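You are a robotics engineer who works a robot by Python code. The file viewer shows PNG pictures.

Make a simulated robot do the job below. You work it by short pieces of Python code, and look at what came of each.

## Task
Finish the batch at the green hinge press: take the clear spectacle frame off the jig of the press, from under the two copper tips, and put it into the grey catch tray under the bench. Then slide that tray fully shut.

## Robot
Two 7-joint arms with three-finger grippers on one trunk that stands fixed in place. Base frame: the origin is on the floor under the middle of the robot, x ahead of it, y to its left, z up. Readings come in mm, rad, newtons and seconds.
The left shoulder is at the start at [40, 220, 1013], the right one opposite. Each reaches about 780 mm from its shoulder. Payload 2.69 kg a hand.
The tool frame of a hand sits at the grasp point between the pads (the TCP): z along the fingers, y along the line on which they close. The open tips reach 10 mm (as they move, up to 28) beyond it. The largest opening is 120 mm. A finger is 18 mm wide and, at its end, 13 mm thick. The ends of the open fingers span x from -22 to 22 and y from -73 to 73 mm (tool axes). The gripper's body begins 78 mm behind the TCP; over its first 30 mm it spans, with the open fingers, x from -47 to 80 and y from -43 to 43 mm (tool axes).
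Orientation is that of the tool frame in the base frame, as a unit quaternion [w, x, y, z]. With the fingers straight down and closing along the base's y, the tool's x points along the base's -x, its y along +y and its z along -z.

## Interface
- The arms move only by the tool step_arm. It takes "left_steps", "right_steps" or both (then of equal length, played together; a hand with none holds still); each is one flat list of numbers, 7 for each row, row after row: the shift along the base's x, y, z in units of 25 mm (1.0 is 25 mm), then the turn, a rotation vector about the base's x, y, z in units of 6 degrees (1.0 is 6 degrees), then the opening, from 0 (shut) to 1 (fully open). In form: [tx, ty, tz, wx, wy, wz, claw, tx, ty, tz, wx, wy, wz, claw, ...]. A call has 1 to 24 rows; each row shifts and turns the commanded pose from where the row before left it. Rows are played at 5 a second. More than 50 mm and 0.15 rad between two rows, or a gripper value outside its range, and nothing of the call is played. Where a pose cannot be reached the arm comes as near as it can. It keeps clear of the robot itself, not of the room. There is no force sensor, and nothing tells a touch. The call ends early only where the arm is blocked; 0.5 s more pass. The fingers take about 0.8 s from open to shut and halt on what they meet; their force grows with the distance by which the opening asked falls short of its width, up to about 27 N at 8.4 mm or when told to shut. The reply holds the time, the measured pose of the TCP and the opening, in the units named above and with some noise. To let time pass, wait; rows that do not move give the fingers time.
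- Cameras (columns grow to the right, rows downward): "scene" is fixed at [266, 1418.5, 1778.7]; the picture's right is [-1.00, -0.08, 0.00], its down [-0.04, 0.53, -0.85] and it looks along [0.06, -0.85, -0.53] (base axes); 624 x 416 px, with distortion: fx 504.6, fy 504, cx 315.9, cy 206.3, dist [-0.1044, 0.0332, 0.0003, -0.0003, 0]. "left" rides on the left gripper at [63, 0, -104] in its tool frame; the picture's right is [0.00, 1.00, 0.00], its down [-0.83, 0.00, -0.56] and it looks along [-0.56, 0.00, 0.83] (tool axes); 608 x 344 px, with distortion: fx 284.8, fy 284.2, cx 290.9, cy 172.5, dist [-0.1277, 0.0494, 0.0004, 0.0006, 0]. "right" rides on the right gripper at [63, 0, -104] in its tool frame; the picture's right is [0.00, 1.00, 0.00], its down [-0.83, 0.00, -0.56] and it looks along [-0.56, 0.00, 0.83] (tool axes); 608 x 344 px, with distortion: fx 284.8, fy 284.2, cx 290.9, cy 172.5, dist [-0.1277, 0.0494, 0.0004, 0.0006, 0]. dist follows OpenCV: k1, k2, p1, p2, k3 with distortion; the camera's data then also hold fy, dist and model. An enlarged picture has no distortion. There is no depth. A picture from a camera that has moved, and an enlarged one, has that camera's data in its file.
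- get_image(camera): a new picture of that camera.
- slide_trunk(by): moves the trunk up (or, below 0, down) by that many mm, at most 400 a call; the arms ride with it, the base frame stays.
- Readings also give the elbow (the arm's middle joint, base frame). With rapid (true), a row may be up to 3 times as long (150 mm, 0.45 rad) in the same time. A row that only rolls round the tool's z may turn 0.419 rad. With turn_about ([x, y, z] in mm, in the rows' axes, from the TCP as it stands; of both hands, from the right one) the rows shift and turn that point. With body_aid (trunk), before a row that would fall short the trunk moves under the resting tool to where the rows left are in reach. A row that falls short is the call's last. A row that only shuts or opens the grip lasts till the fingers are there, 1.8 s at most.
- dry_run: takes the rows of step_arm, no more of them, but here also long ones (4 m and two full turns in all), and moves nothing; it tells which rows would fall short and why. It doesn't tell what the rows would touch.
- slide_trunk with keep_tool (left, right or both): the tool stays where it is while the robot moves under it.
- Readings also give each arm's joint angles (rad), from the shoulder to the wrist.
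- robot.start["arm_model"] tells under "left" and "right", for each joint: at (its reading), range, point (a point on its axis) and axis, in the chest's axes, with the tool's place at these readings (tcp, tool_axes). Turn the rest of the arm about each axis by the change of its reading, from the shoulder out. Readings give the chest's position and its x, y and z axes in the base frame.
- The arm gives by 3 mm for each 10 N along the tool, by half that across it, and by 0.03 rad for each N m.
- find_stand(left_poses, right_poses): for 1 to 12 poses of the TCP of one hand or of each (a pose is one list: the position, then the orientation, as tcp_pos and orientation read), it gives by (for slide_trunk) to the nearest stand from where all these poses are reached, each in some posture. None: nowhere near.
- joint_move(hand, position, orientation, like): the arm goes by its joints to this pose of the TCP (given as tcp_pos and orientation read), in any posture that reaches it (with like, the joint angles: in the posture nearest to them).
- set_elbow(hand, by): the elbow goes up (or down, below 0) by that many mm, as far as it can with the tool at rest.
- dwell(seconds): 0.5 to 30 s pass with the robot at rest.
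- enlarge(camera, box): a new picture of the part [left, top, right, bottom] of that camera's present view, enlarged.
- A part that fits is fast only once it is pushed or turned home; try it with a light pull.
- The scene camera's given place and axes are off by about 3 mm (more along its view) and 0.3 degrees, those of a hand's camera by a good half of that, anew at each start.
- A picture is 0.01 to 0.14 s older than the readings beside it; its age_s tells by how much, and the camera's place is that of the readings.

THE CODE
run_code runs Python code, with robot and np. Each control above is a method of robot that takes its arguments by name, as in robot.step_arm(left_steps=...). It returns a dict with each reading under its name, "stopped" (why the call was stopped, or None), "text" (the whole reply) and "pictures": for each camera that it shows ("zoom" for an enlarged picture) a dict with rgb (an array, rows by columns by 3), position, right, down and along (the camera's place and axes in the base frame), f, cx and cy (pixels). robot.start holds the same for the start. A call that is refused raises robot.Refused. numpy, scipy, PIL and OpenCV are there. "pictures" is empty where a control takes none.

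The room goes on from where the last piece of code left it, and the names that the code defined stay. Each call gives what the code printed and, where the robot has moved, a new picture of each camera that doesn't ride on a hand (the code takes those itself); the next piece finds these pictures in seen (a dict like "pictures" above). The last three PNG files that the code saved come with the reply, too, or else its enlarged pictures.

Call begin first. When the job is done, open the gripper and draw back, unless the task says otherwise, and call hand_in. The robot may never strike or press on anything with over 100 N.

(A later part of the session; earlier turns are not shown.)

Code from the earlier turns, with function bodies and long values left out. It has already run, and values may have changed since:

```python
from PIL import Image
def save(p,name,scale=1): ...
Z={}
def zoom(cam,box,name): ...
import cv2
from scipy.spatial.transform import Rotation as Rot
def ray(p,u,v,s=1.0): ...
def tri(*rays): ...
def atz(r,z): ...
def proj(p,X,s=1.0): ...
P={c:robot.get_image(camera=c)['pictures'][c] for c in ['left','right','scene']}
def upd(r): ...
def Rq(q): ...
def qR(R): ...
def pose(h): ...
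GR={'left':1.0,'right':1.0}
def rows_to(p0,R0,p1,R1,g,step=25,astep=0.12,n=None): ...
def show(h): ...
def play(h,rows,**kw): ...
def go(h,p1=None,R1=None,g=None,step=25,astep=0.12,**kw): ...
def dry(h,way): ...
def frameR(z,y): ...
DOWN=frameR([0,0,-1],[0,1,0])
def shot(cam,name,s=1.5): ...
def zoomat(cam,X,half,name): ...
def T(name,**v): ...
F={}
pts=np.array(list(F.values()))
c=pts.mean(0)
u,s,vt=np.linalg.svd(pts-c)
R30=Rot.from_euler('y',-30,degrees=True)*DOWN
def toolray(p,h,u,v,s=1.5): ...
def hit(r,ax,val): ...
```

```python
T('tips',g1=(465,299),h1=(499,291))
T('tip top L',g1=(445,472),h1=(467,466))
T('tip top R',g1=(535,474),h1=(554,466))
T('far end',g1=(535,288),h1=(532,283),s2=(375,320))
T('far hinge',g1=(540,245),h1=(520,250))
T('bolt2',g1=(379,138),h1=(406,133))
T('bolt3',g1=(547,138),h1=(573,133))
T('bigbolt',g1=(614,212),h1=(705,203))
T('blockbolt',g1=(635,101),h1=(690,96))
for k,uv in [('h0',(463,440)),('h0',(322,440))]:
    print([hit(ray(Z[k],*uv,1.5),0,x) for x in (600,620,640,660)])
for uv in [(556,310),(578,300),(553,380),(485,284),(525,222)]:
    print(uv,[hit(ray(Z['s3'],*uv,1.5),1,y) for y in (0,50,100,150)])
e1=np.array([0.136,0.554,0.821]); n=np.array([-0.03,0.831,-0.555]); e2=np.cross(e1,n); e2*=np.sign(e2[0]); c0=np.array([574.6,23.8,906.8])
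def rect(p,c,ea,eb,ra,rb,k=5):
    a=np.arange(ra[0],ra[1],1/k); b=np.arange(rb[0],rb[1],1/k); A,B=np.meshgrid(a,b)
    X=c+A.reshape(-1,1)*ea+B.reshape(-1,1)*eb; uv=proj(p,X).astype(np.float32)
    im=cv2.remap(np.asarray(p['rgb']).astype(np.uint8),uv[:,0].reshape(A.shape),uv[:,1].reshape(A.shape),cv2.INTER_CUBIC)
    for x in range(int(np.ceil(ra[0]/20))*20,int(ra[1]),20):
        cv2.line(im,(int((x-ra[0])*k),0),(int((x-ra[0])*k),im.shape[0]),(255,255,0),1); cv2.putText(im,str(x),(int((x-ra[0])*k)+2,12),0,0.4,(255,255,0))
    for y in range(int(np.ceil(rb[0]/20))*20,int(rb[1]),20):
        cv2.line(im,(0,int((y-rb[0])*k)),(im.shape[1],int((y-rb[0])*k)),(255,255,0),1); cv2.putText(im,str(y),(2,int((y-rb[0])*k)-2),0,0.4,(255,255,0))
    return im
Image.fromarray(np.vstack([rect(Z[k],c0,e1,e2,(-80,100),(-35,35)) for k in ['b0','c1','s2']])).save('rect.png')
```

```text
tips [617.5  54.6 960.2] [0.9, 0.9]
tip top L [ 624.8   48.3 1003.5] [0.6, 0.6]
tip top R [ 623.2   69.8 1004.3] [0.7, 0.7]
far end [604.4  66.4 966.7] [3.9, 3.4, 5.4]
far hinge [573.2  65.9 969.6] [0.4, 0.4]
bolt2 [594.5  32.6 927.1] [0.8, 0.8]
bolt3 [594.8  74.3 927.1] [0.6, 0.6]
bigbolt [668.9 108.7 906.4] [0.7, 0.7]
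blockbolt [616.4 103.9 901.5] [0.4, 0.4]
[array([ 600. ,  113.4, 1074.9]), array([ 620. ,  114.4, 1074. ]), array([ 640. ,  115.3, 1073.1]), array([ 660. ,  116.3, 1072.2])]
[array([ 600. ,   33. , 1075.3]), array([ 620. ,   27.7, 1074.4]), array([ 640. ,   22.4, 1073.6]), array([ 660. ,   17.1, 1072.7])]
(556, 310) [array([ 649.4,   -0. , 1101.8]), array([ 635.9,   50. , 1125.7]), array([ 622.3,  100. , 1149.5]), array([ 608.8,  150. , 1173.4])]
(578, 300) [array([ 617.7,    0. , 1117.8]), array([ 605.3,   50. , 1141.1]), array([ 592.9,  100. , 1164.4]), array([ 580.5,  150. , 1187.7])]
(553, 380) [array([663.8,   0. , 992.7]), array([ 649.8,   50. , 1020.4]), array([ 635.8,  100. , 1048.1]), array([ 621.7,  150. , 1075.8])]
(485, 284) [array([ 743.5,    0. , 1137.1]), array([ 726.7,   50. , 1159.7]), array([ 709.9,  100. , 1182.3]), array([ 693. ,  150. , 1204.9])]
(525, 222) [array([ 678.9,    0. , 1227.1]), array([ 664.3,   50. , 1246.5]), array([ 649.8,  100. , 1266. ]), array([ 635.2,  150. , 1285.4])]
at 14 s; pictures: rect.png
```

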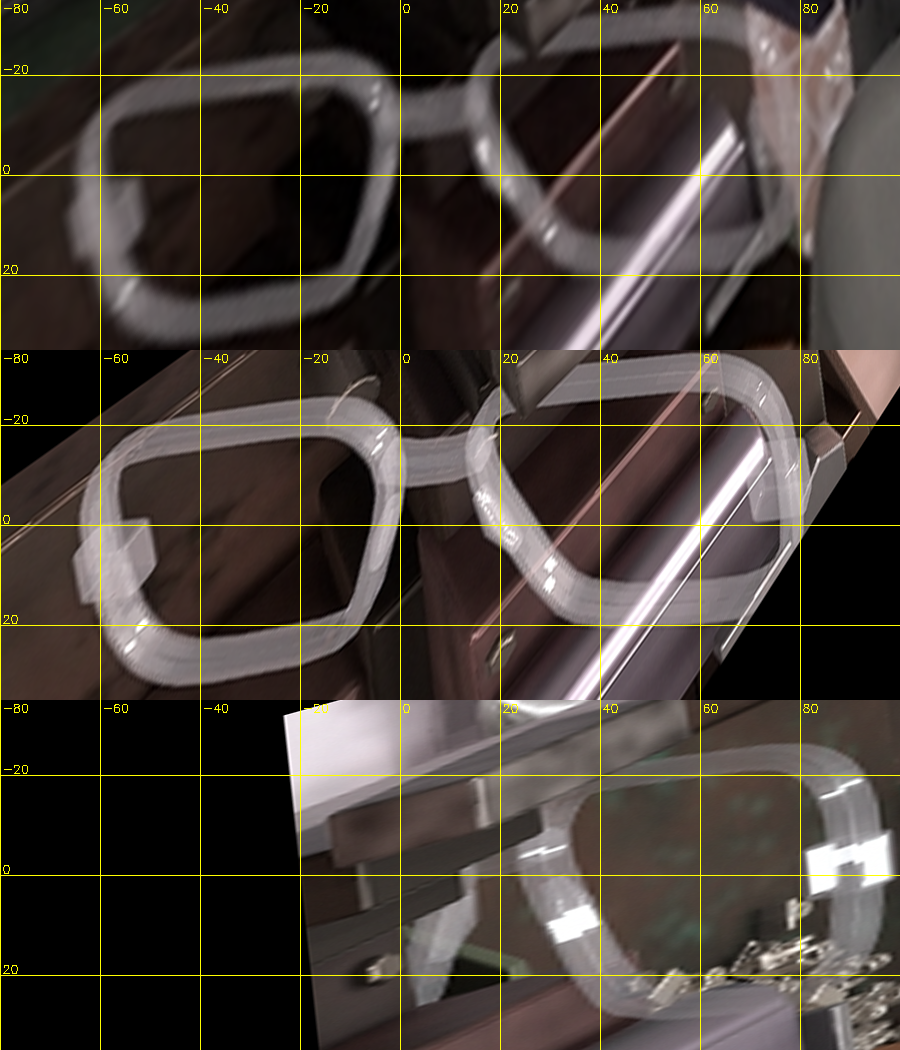

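```python
Z['L0']=P['left'];Z['R0']=P['right']
T('tray front -y',b0=(318,5),d0=(224,8),L0=(224,92))
T('tray front +y',b0=(730,6),d0=(640,7),L0=(531,87))
T('lone frame bridge',b0=(622,112),d0=(543,112),L0=(469,163))
T('paper2 corner -y',b0=(630,144),d0=(522,143),L0=(434,198))
T('paper2 corner +y',b0=(713,141),d0=(610,138),L0=(497,196))
T('paper1 corner -y',b0=(336,158),d0=(227,162))
T('paper0 corner +y',b0=(328,150),d0=(217,154))
for z in (720,740,760,780): print(z,atz(ray(Z['d0'],700,186,1.5),z),atz(ray(Z['L0'],580,228,1.5),z),atz(ray(Z['h0'],850,3,1.5),z),atz(ray(P['scene'],240,330),z))
T('plate corner',d0=(543,244),h0=(484,72),f0=(619,76))
n=np.array([-0.02,0.832,-0.555]);n/=np.linalg.norm(n)
e1=np.array([0,0.555,0.832]);e1/=np.linalg.norm(e1); ex=np.cross(n,e1)
th=np.radians(18); a=np.sin(th)*ex-np.cos(th)*e1
RG=frameR(a,n); print(RG.as_matrix())
tipc=np.array([576,67.5,971])-17*e1
TG=tipc-25*a; print(TG)
dry('left',[(TG-70*a,RG),(TG,RG),(TG+[0,0,40],RG),(TG+[-130,60,60],RG)])
```

```text
tray front -y [ 388.4 -199.5  566.7] [1.5, 1.7, 1.1]
tray front +y [387.2 286.2 572.8] [2.5, 2.5, 0.2]
lone frame bridge [523.2 195.4 540.4] [2.0, 1.4, 2.0]
paper2 corner -y [511.3 135.6 710.5] [0.8, 1.6, 0.8]
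paper2 corner +y [505.1 223.  713.5] [0.7, 1.4, 1.8]
paper1 corner -y [ 519.1 -157.7  732.6] [0.3, 0.3]
paper0 corner +y [ 509.1 -163.2  737.5] [0.1, 0.1]
720 [551.9 329.5 720. ] [554.4 348.2 720. ] [565.6 477.2 720. ] [561.1 405.8 720. ]
740 [543.2 315.6 740. ] [543.  340.4 740. ] [553.5 456.7 740. ] [555.6 424.9 740. ]
760 [534.5 301.6 760. ] [531.6 332.7 760. ] [541.3 436.2 760. ] [550. 444. 760.]
780 [525.8 287.7 780. ] [520.2 325.  780. ] [529.1 415.6 780. ] [544.4 463.2 780. ]
plate corner [554.9 134.4 832.4] [0.4, 0.8, 0.5]
[[-0.95086641 -0.01999351  0.30895522]
 [-0.18730156  0.83173015 -0.52263093]
 [-0.24651815 -0.55481999 -0.79460908]]
[568.27611938  71.13194764 976.72298747]
every row is in reach
at 14 s; pictures: scene
```

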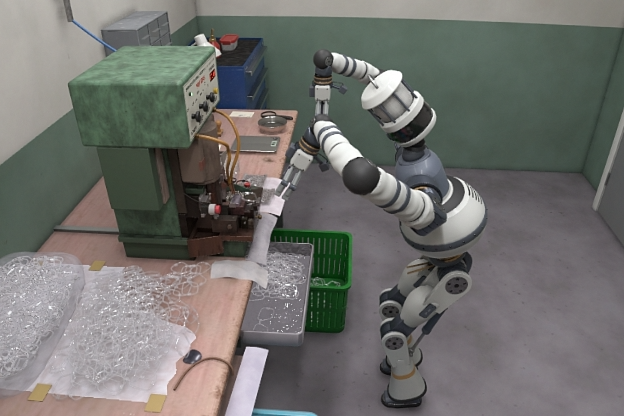

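```python
go('left',[480,112,1040],RG,g=0.22)
go('left',TG-70*a,RG,step=15)
upd(robot.dwell(seconds=0.5)); show('left')
shot('left','i0'); zoomat('left',[576,67,971],70,'i1'); zoomat('scene',[570,90,1020],60,'i2')
```

```text
left [ 482.7  112.9 1041.3] x [-0.95  -0.19  -0.248] y [-0.022  0.834 -0.552] z [ 0.312 -0.519 -0.796] w 26.8 elb [229.8, 405.6, 1132.9] j [2.499, 0.794, 1.478, 1.637, -1.056, -1.204, 0.997]
left [ 546.1  106.2 1034.3] x [-0.951 -0.188 -0.247] y [-0.02   0.83  -0.557] z [ 0.309 -0.525 -0.793] w 26.8 elb [265.2, 368.6, 1121.6] j [2.442, 0.625, 1.471, 1.307, -1.021, -1.23, 0.817]
left [ 546.1  106.3 1034.4] x [-0.95  -0.187 -0.249] y [-0.017  0.831 -0.557] z [ 0.311 -0.525 -0.793] w 26.8 elb [265.2, 368.6, 1121.6] j [2.442, 0.628, 1.47, 1.312, -1.023, -1.227, 0.82]
at 18 s; pictures: scene, i0.png, i1.png, i2.png
```

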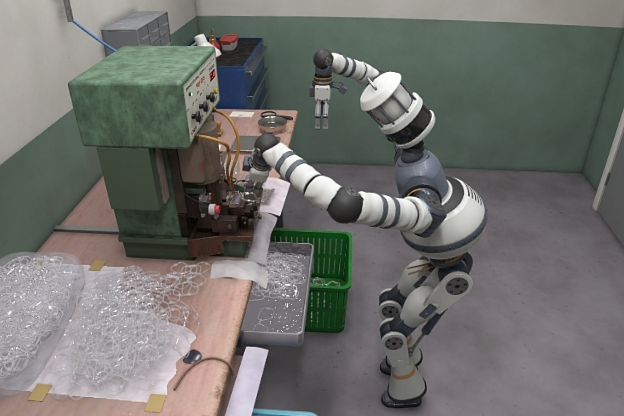

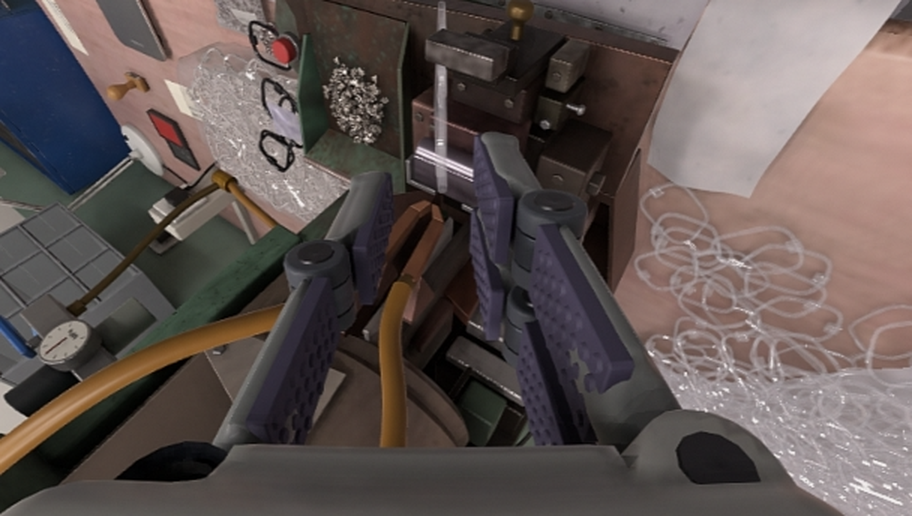

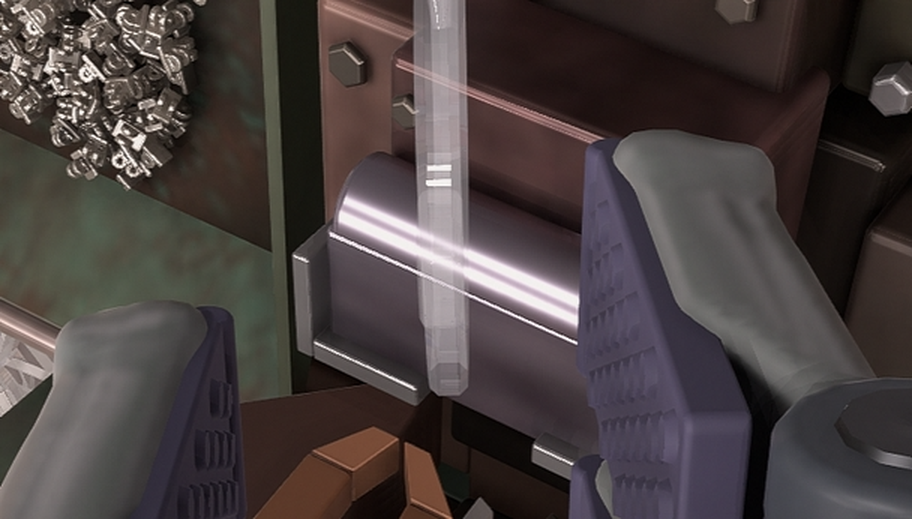

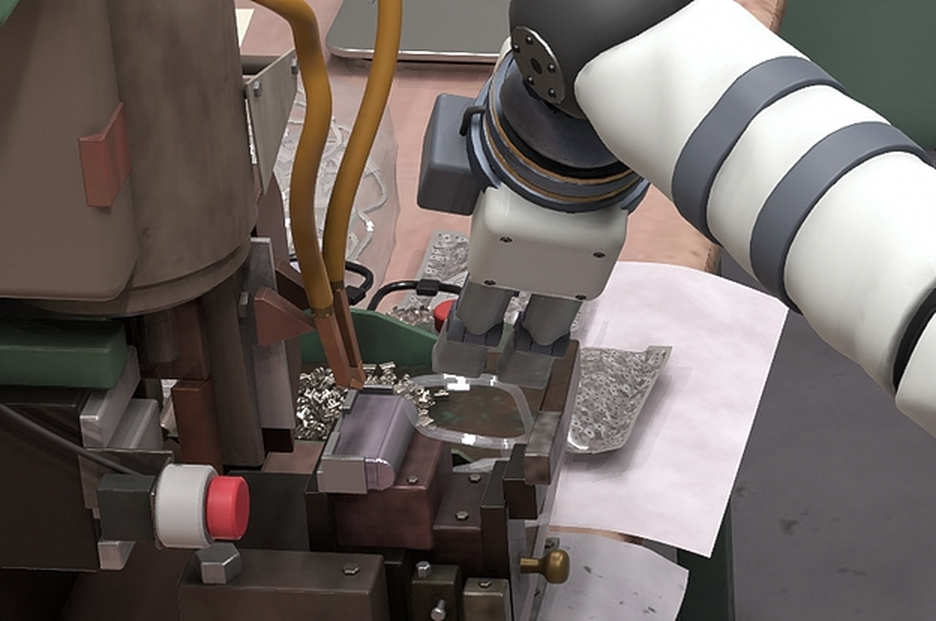

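```python
for uv in [(447,380),(440,175),(438,10)]:
    r=toolray(Z['i1'],'left',*uv); print([hit(r,2,z) for z in (78,90,110)])
P0,R=pose('left'); print(R.inv().apply(np.array([576,67.5,971])-P0))
go('left',TG-24*a+1.0*n,RG,step=10)
upd(robot.dwell(seconds=0.5)); show('left')
shot('left','j0'); zoomat('left',[576,67,971],90,'j1'); zoomat('scene',[570,80,980],40,'j2')
```

```text
[array([-16.9,   1.3,  78. ]), array([-22.4,   1.4,  90. ]), array([-31.5,   1.7, 110. ])]
[array([ 5.8,  0.5, 78. ]), array([ 1.8,  0.6, 90. ]), array([ -4.8,   0.7, 110. ])]
[array([22. ,  0.2, 78. ]), array([19.1,  0.3, 90. ]), array([ 14.3,   0.4, 110. ])]
[-5.38643403  2.55173847 79.89671432]
left [560.6  86.3 993.1] x [-0.953 -0.188 -0.239] y [-0.024  0.831 -0.555] z [ 0.303 -0.523 -0.797] w 26.8 elb [280.2, 354.9, 1113.0] j [2.375, 0.578, 1.429, 1.3, -1.04, -1.134, 0.815]
left [560.6  86.3 993.4] x [-0.953 -0.186 -0.239] y [-0.022  0.83  -0.557] z [ 0.302 -0.525 -0.796] w 26.8 elb [280.2, 354.9, 1113.0] j [2.377, 0.578, 1.429, 1.302, -1.042, -1.134, 0.817]
at 20 s; pictures: scene, j0.png, j1.png, j2.png
```

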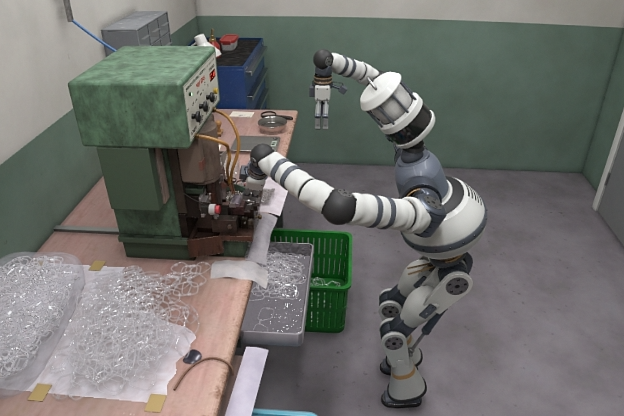

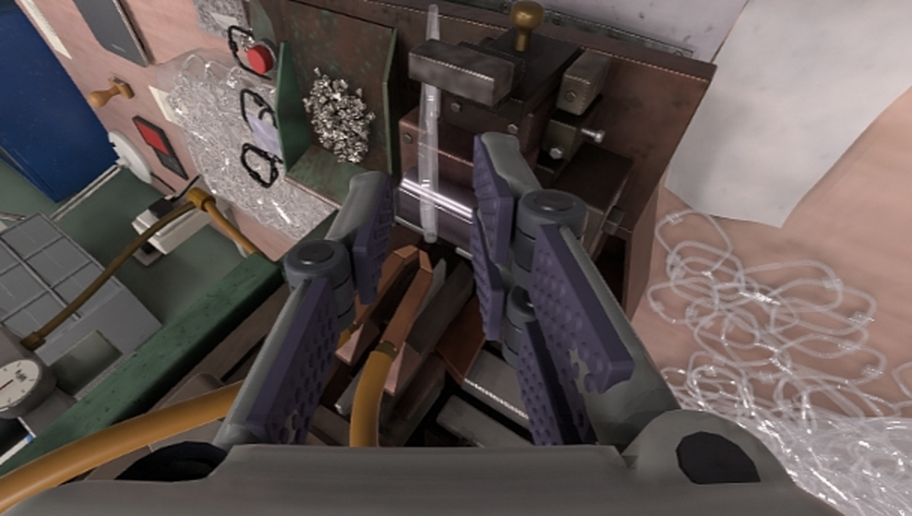

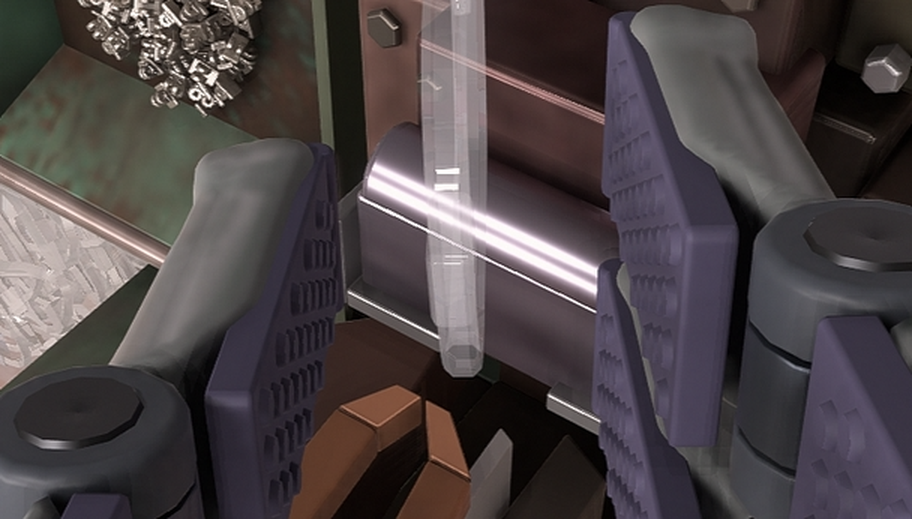

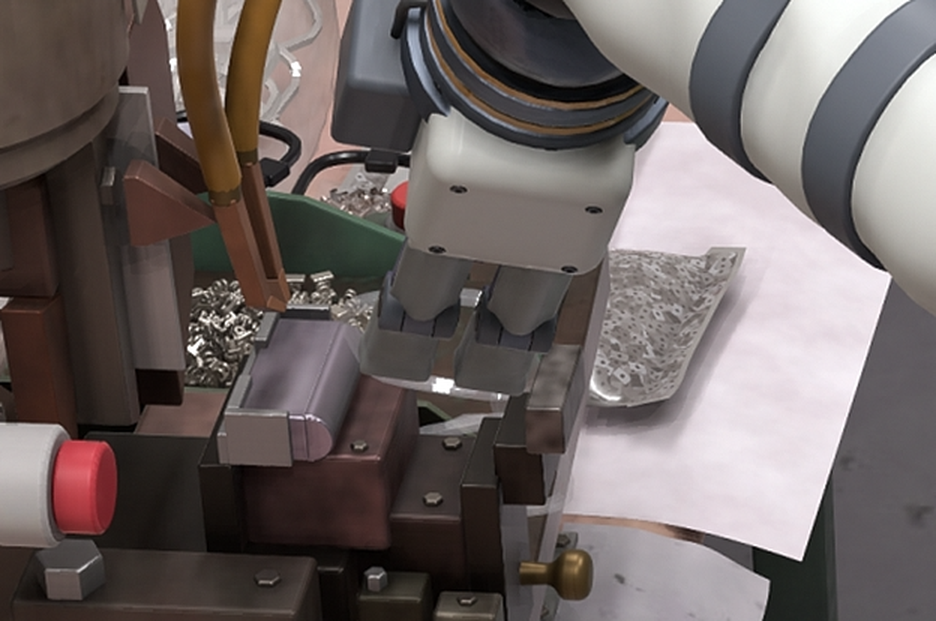

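```python
P0,R=pose('left')
go('left',P0+23*a-0.5*n,RG,step=6)
upd(robot.dwell(seconds=0.5)); show('left')
shot('left','k0'); zoomat('left',[576,67,971],110,'k1'); zoomat('scene',[570,80,970],40,'k2')
```

```text
left [568.   71.5 973.7] x [-0.951 -0.184 -0.248] y [-0.017  0.834 -0.551] z [ 0.308 -0.52  -0.796] w 26.8 elb [286.6, 348.3, 1104.8] j [2.351, 0.545, 1.405, 1.3, -1.063, -1.082, 0.826]
left [567.7  71.6 974. ] x [-0.951 -0.184 -0.248] y [-0.017  0.834 -0.551] z [ 0.308 -0.52  -0.796] w 26.8 elb [285.7, 347.3, 1106.2] j [2.351, 0.546, 1.403, 1.302, -1.063, -1.082, 0.826]
at 22 s; pictures: scene, k0.png, k1.png, k2.png
```

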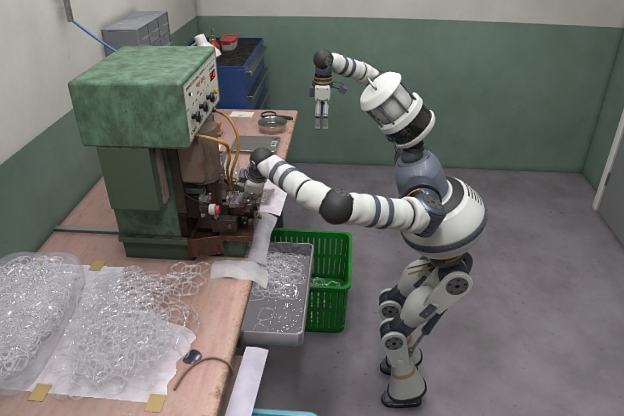

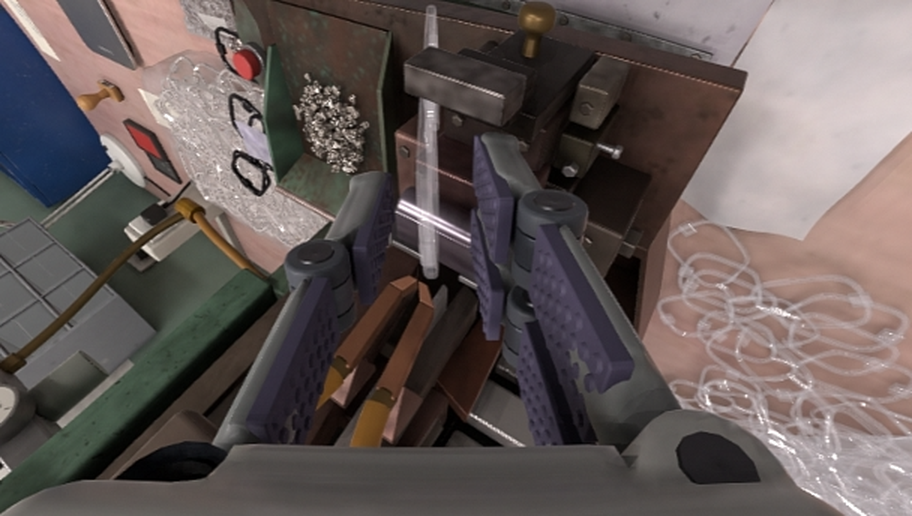

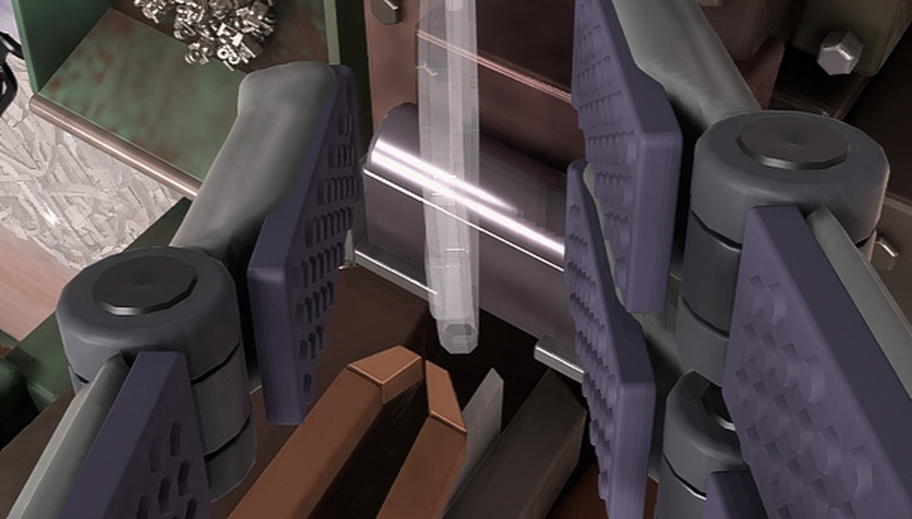

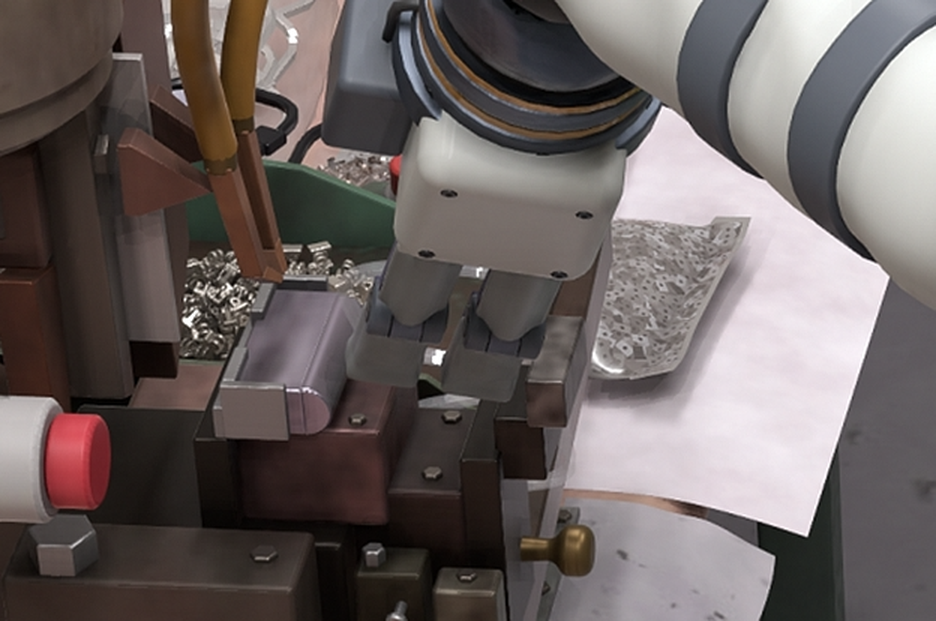

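```python
X=T('far corner',i1=(448,378),j1=(462,358),k1=(457,336))
P0,R=pose('left'); print(R.inv().apply(X-P0))
r=play('left',[[0]*6+[g] for g in (0.16,0.11,0.07,0.03,0,0,0,0)]); GR['left']=0.0
upd(robot.dwell(seconds=0.5)); show('left')
shot('left','m0'); zoomat('left',[576,67,971],110,'m1'); zoomat('scene',[570,80,950],40,'m2')
```

```text
far corner [593.7  65.5 968.9] [0.2, 0.5, 0.3]
[-22.3434958   -2.72042659  15.25081882]
left [567.7  71.4 974.1] x [-0.95  -0.188 -0.249] y [-0.02   0.834 -0.552] z [ 0.311 -0.519 -0.796] w 4.5 elb [285.7, 347.3, 1106.2] j [2.351, 0.546, 1.405, 1.302, -1.063, -1.08, 0.827]
at 30 s; pictures: scene, m0.png, m1.png, m2.png
```

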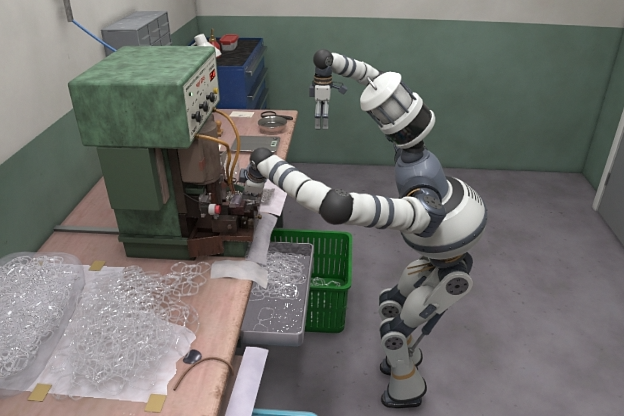

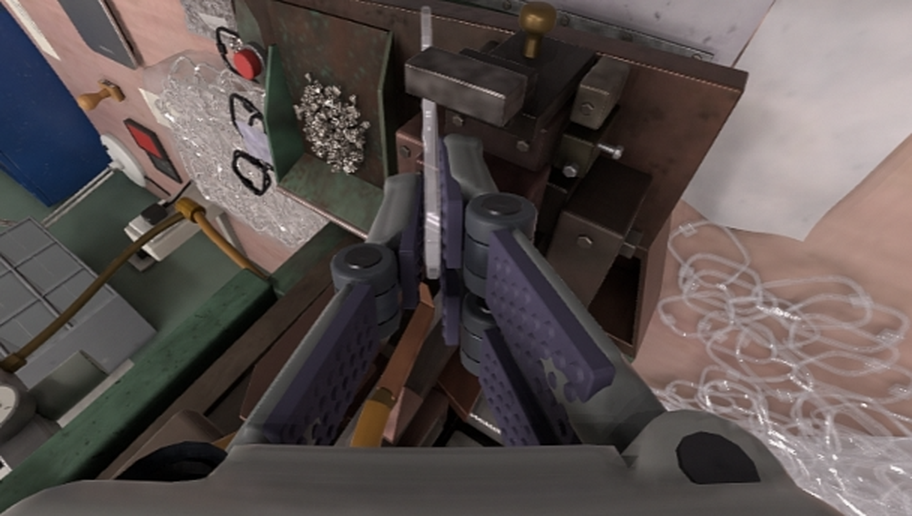

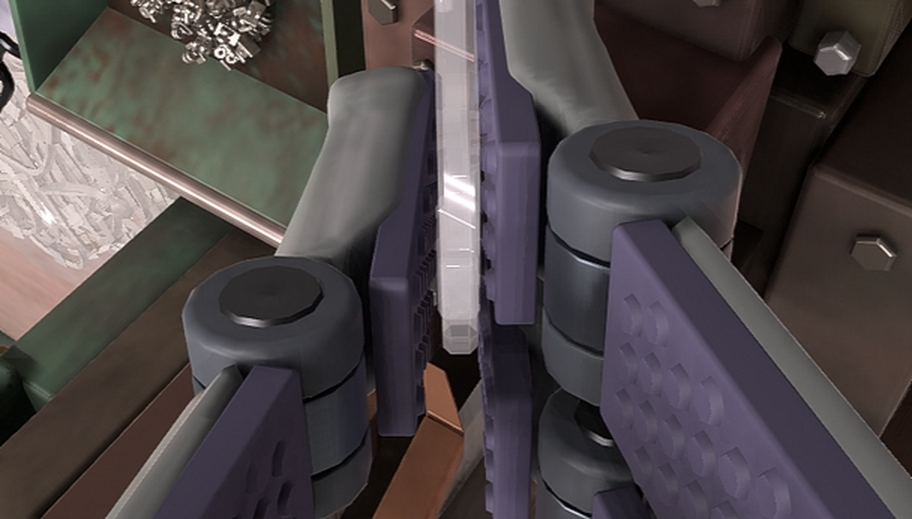

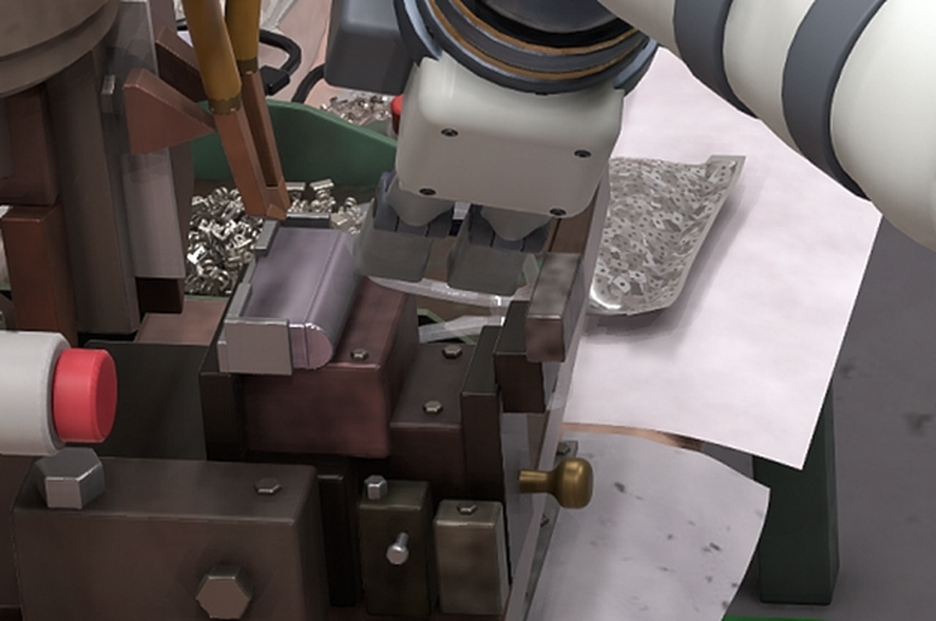

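```python
P0,R=pose('left'); PG,RGm=P0.copy(),R
go('left',P0+[0,-7,30],R,step=5)
shot('left','n0'); zoomat('scene',[570,50,960],45,'n2')
```

```text
left [ 567.    64.4 1006.5] x [-0.95  -0.186 -0.25 ] y [-0.019  0.835 -0.55 ] z [ 0.311 -0.518 -0.797] w 4.5 elb [286.5, 337.9, 1118.1] j [2.365, 0.503, 1.459, 1.234, -1.065, -1.157, 0.836]
at 32 s; pictures: scene, n0.png, n2.png
```

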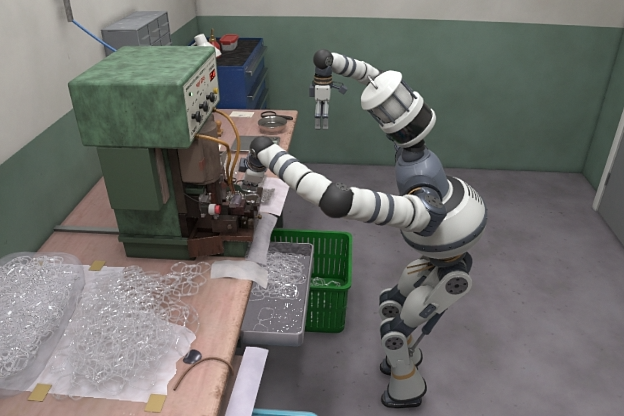

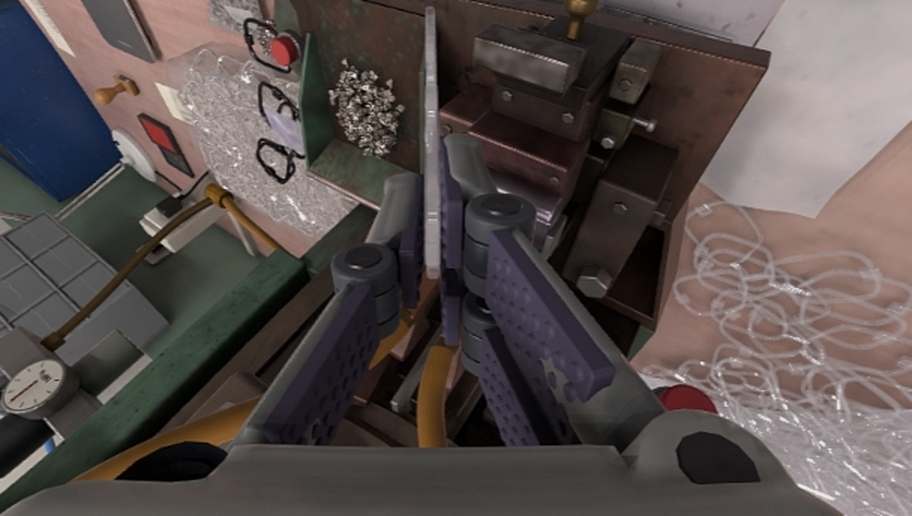

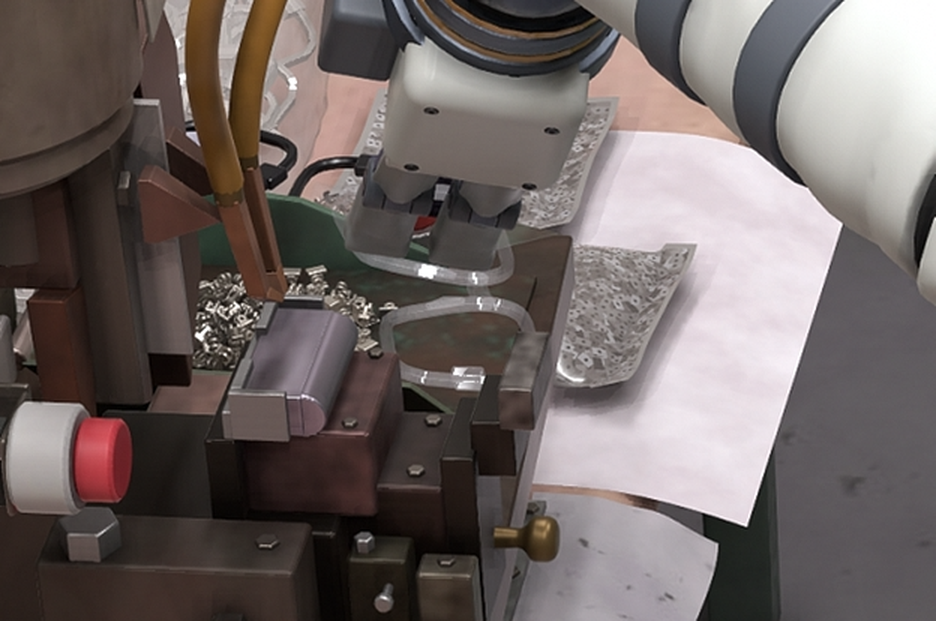

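```python
go('left',[520,62,1025],RG,step=10)
go('left',[430,62,1030],RG,step=15)
go('left',[420,260,980],RG,step=20)
shot('left','o0'); zoomat('scene',[420,220,920],60,'o2')
```

```text
left [ 520.7   64.5 1023.2] x [-0.948 -0.193 -0.253] y [-0.019  0.829 -0.559] z [ 0.317 -0.525 -0.79 ] w 4.5 elb [264.7, 362.3, 1132.1] j [2.459, 0.611, 1.438, 1.478, -1.066, -1.121, 0.984]
left [ 428.5   62.  1030.7] x [-0.952 -0.186 -0.242] y [-0.023  0.834 -0.552] z [ 0.304 -0.52  -0.798] w 4.5 elb [229.7, 401.6, 1141.2] j [2.562, 0.768, 1.475, 1.871, -1.105, -1.114, 1.255]
left [420.3 257.8 981.1] x [-0.953 -0.185 -0.241] y [-0.019  0.83  -0.558] z [ 0.303 -0.527 -0.794] w 4.5 elb [131.0, 494.6, 1063.9] j [2.536, 1.304, 1.379, 1.876, -1.025, -1.292, 0.717]
at 38 s; pictures: scene, o0.png, o2.png
```

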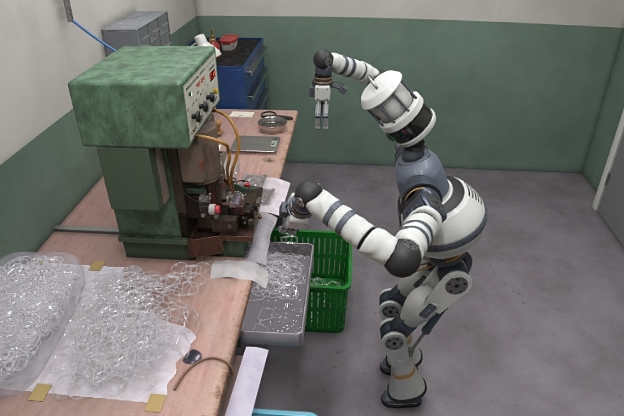

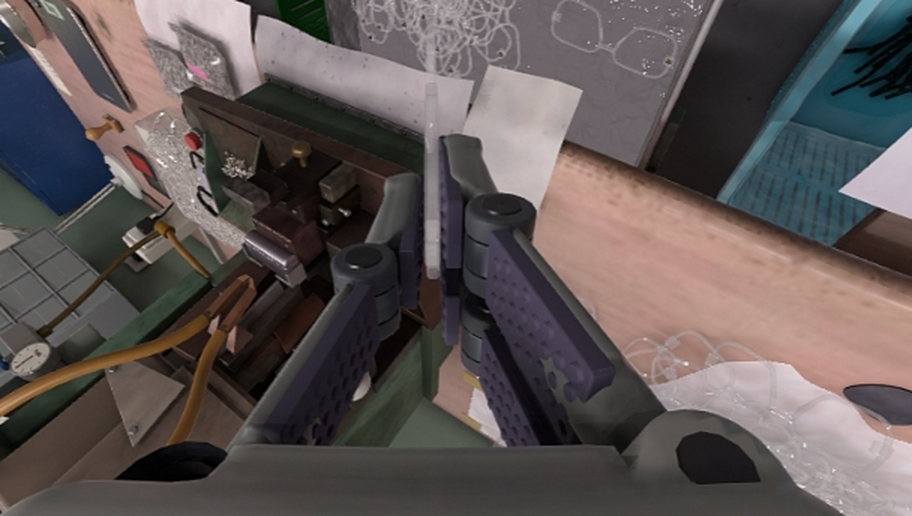

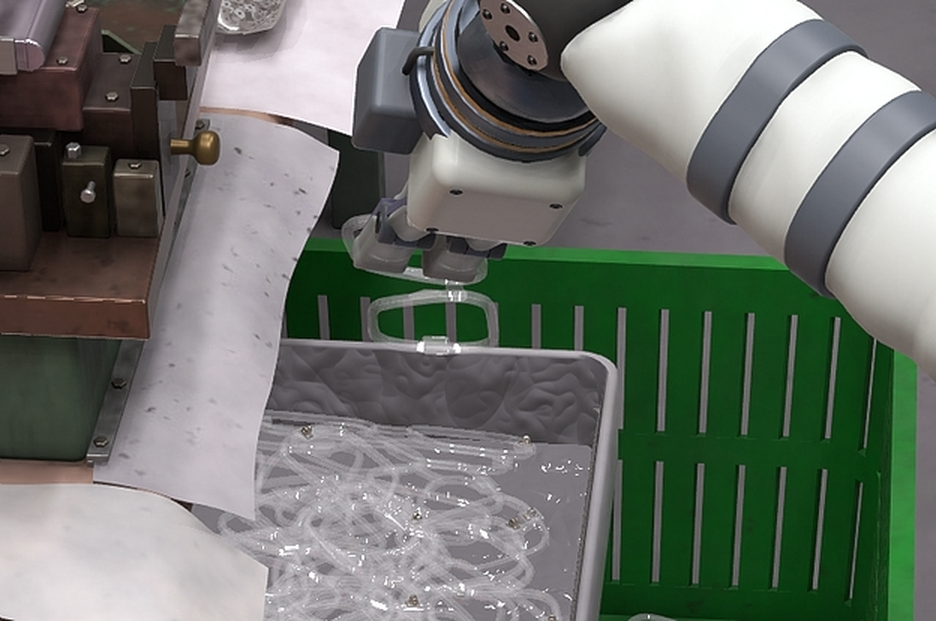

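```python
RP=Rot.from_euler('x',-26,degrees=True)*RG
print(RP.as_matrix())
print(robot.find_stand(left_poses=[[440,230,615]+qR(RP),[420,260,700]+qR(RP)])['text'])
RH=frameR([1,0,0],[0,1,0]); print(RH.as_matrix())
RH2=frameR([1,0,-0.4],[0,1,0])
for R_ in (RH,RH2,frameR([1,0,-0.4],[0,-1,0])):
    print(robot.find_stand(left_poses=[[340,45,555]+qR(R_),[450,45,555]+qR(R_),[580,45,555]+qR(R_)])['text'])
    print(robot.find_stand(right_poses=[[340,45,555]+qR(R_),[450,45,555]+qR(R_),[580,45,555]+qR(R_)])['text'])
zoom('scene',[220,215,430,355],'p1')
zoom('scene',[330,240,500,412],'p2')
```

```text
[[-0.95086641 -0.01999351  0.30895522]
 [-0.27641197  0.50433703 -0.81807126]
 [-0.13946144 -0.8632754  -0.48508359]]
by: -100.0
[[ 0.  0.  1.]
 [ 0.  1.  0.]
 [-1.  0.  0.]]
by: -200.0
by: -200.0
by: -100.0
by: -200.0
by: -100.0
by: -200.0
p1 (414, 624, 3) {'position': array([ 266. , 1418.5, 1778.7]), 'right': array([-0.9971, -0.0756,  0.    ]), 'down': array([-0.0399,  0.5258, -0.8496]), 'along': array([ 0.0643, -0.8472, -0.5274]), 'f': 1467.5, 'cx': 284.8, 'cy': -25.5, 'age_s': 0.02}
p2 (414, 624, 3) {'position': array([ 266. , 1418.5, 1778.7]), 'right': array([-0.9971, -0.0756,  0.    ]), 'down': array([-0.0399,  0.5258, -0.8496]), 'along': array([ 0.0643, -0.8472, -0.5274]), 'f': 1170.2, 'cx': 75.4, 'cy': -78.4, 'age_s': 0.02}
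at 38 s; pictures: scene, p1.png, p2.png
```

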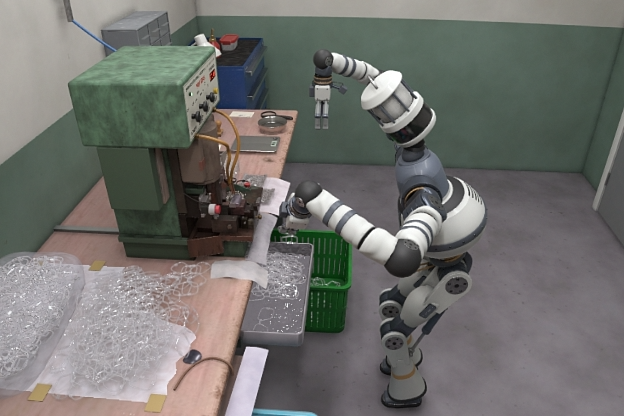

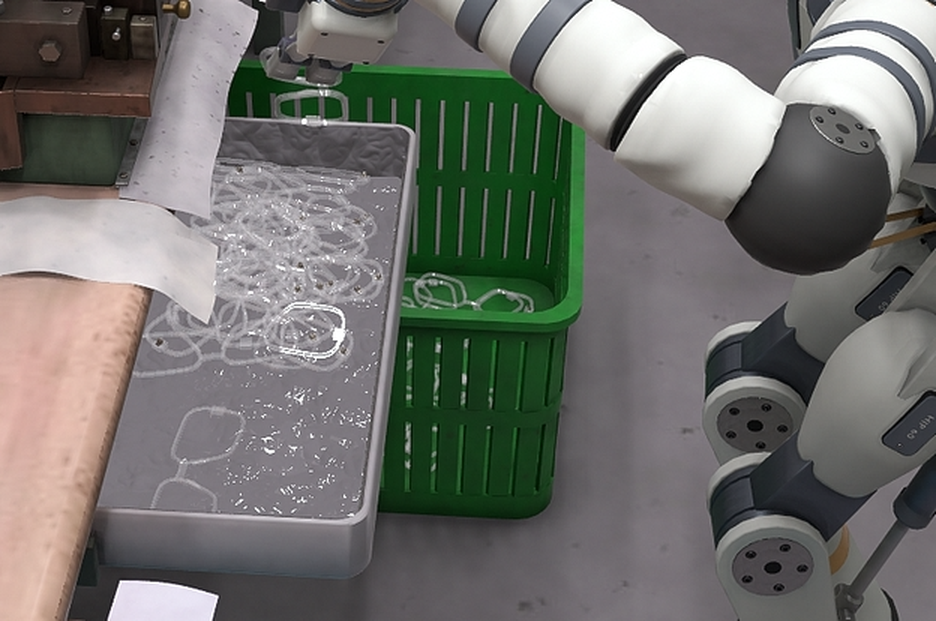

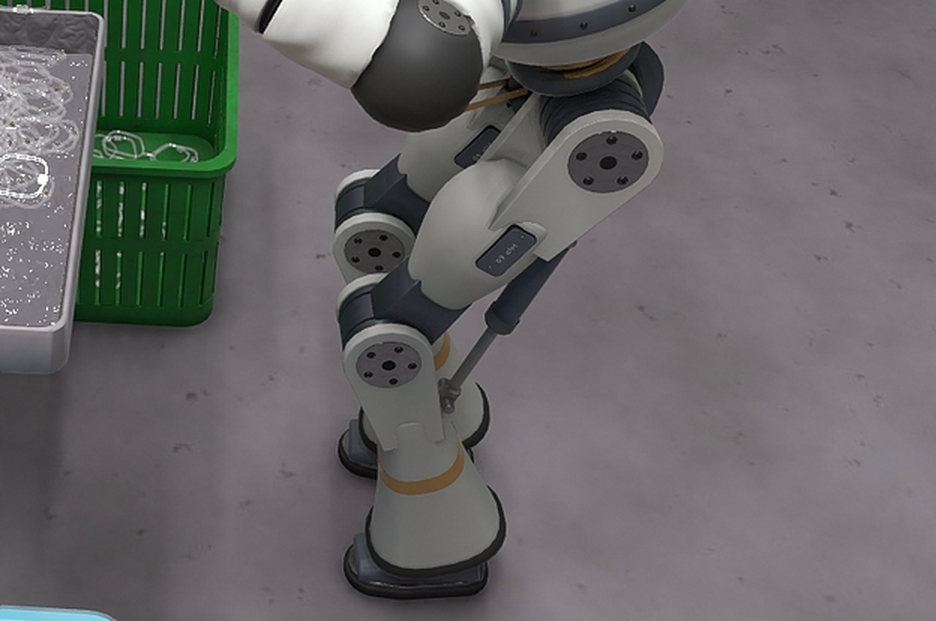

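```python
go('left',[400,260,980],RG)
r=upd(robot.slide_trunk(by=-100)); print(r['text'])
```

```text
left [401.8 260.7 980.8] x [-0.949 -0.193 -0.251] y [-0.022  0.831 -0.556] z [ 0.316 -0.522 -0.793] w 4.5 elb [113.7, 500.4, 1057.7] j [2.567, 1.372, 1.384, 1.96, -1.04, -1.304, 0.756]
clock: 40.1
left_tcp_pos: [399.4, 259.9, 880.1]
left_orientation: [0.147, -0.053, 0.945, -0.286]
left_gripper_width: 4.5
left_joint angles: [2.958, 1.422, 1.21, 2.032, -1.009, -1.318, 0.771]
left_elbow: [119.5, 503.6, 952.7]
right_tcp_pos: [384.4, -289.7, 934.5]
right_orientation: [-0.073, 0.001, 0.997, -0.002]
right_gripper_width: 119.9
right_joint angles: [2.962, 0.89, 1.239, 1.583, -0.953, -2.009, 0.73]
right_elbow: [211.4, -429.1, 1050.8]
trunk travel left (down, up): [-280.0, 158.0]
chest position: [46.2, 0.6, 918.7]
chest axes: [[0.8476, 0.0, -0.5306], [0.0, 1.0, 0.0], [0.5306, 0.0, 0.8476]]
the right hand was carried 25.0 mm aside
at 40 s; pictures: scene
```

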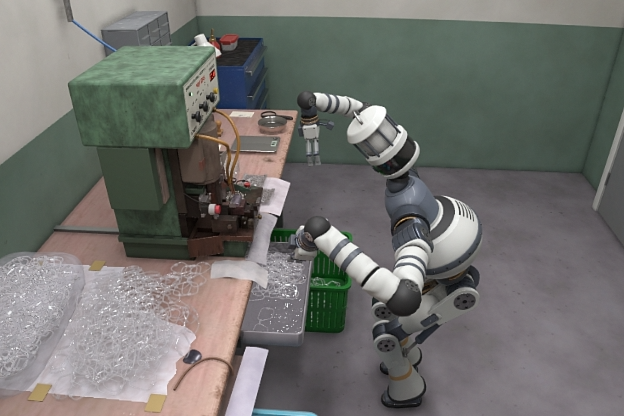

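```python
go('right',[330,-340,800],DOWN)
go('left',[400,260,830],RP)
r=upd(robot.slide_trunk(by=-100)); print(r['text'])
shot('left','q0'); shot('right','q1'); zoom('scene',[220,215,430,355],'q2')
```

```text
right [ 328.5 -341.4  797.7] x [-1.    -0.002 -0.   ] y [-0.002  1.     0.002] z [-0.     0.002 -1.   ] w 119.9 elb [123.6, -501.9, 945.8] j [2.71, 1.424, 1.358, 2.175, -1.288, -1.819, 0.777]
left [400.4 260.7 829.3] x [-0.952 -0.273 -0.141] y [-0.015  0.5   -0.866] z [ 0.307 -0.822 -0.48 ] w 4.5 elb [75.4, 514.6, 900.6] j [2.779, 1.642, 1.035, 2.004, -0.691, -1.021, 0.361]
clock: 45.0
left_tcp_pos: [401.3, 261.2, 730.9]
left_orientation: [0.132, -0.085, 0.858, -0.49]
left_gripper_width: 4.5
left_joint angles: [2.786, 1.705, 1.154, 2.066, -0.721, -1.035, 0.389]
left_elbow: [75.9, 511.6, 799.6]
right_tcp_pos: [329.2, -339.1, 699.5]
right_orientation: [0.001, 0.0, 1.0, 0.001]
right_gripper_width: 119.9
right_joint angles: [2.953, 1.47, 1.236, 2.243, -1.274, -1.819, 0.799]
right_elbow: [129.8, -505.9, 846.0]
trunk travel left (down, up): [-182.0, 256.0]
chest position: [65.3, -0.5, 827.7]
chest axes: [[0.7871, 0.0, -0.6169], [0.0, 1.0, 0.0], [0.6169, 0.0, 0.7871]]
q2 (414, 624, 3) {'position': array([ 266. , 1418.5, 1778.7]), 'right': array([-0.9971, -0.0756,  0.    ]), 'down': array([-0.0399,  0.5258, -0.8496]), 'along': array([ 0.0643, -0.8472, -0.5274]), 'f': 1467.5, 'cx': 284.8, 'cy': -25.5, 'age_s': 0.028}
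at 45 s; pictures: scene, q0.png, q1.png, q2.png
```

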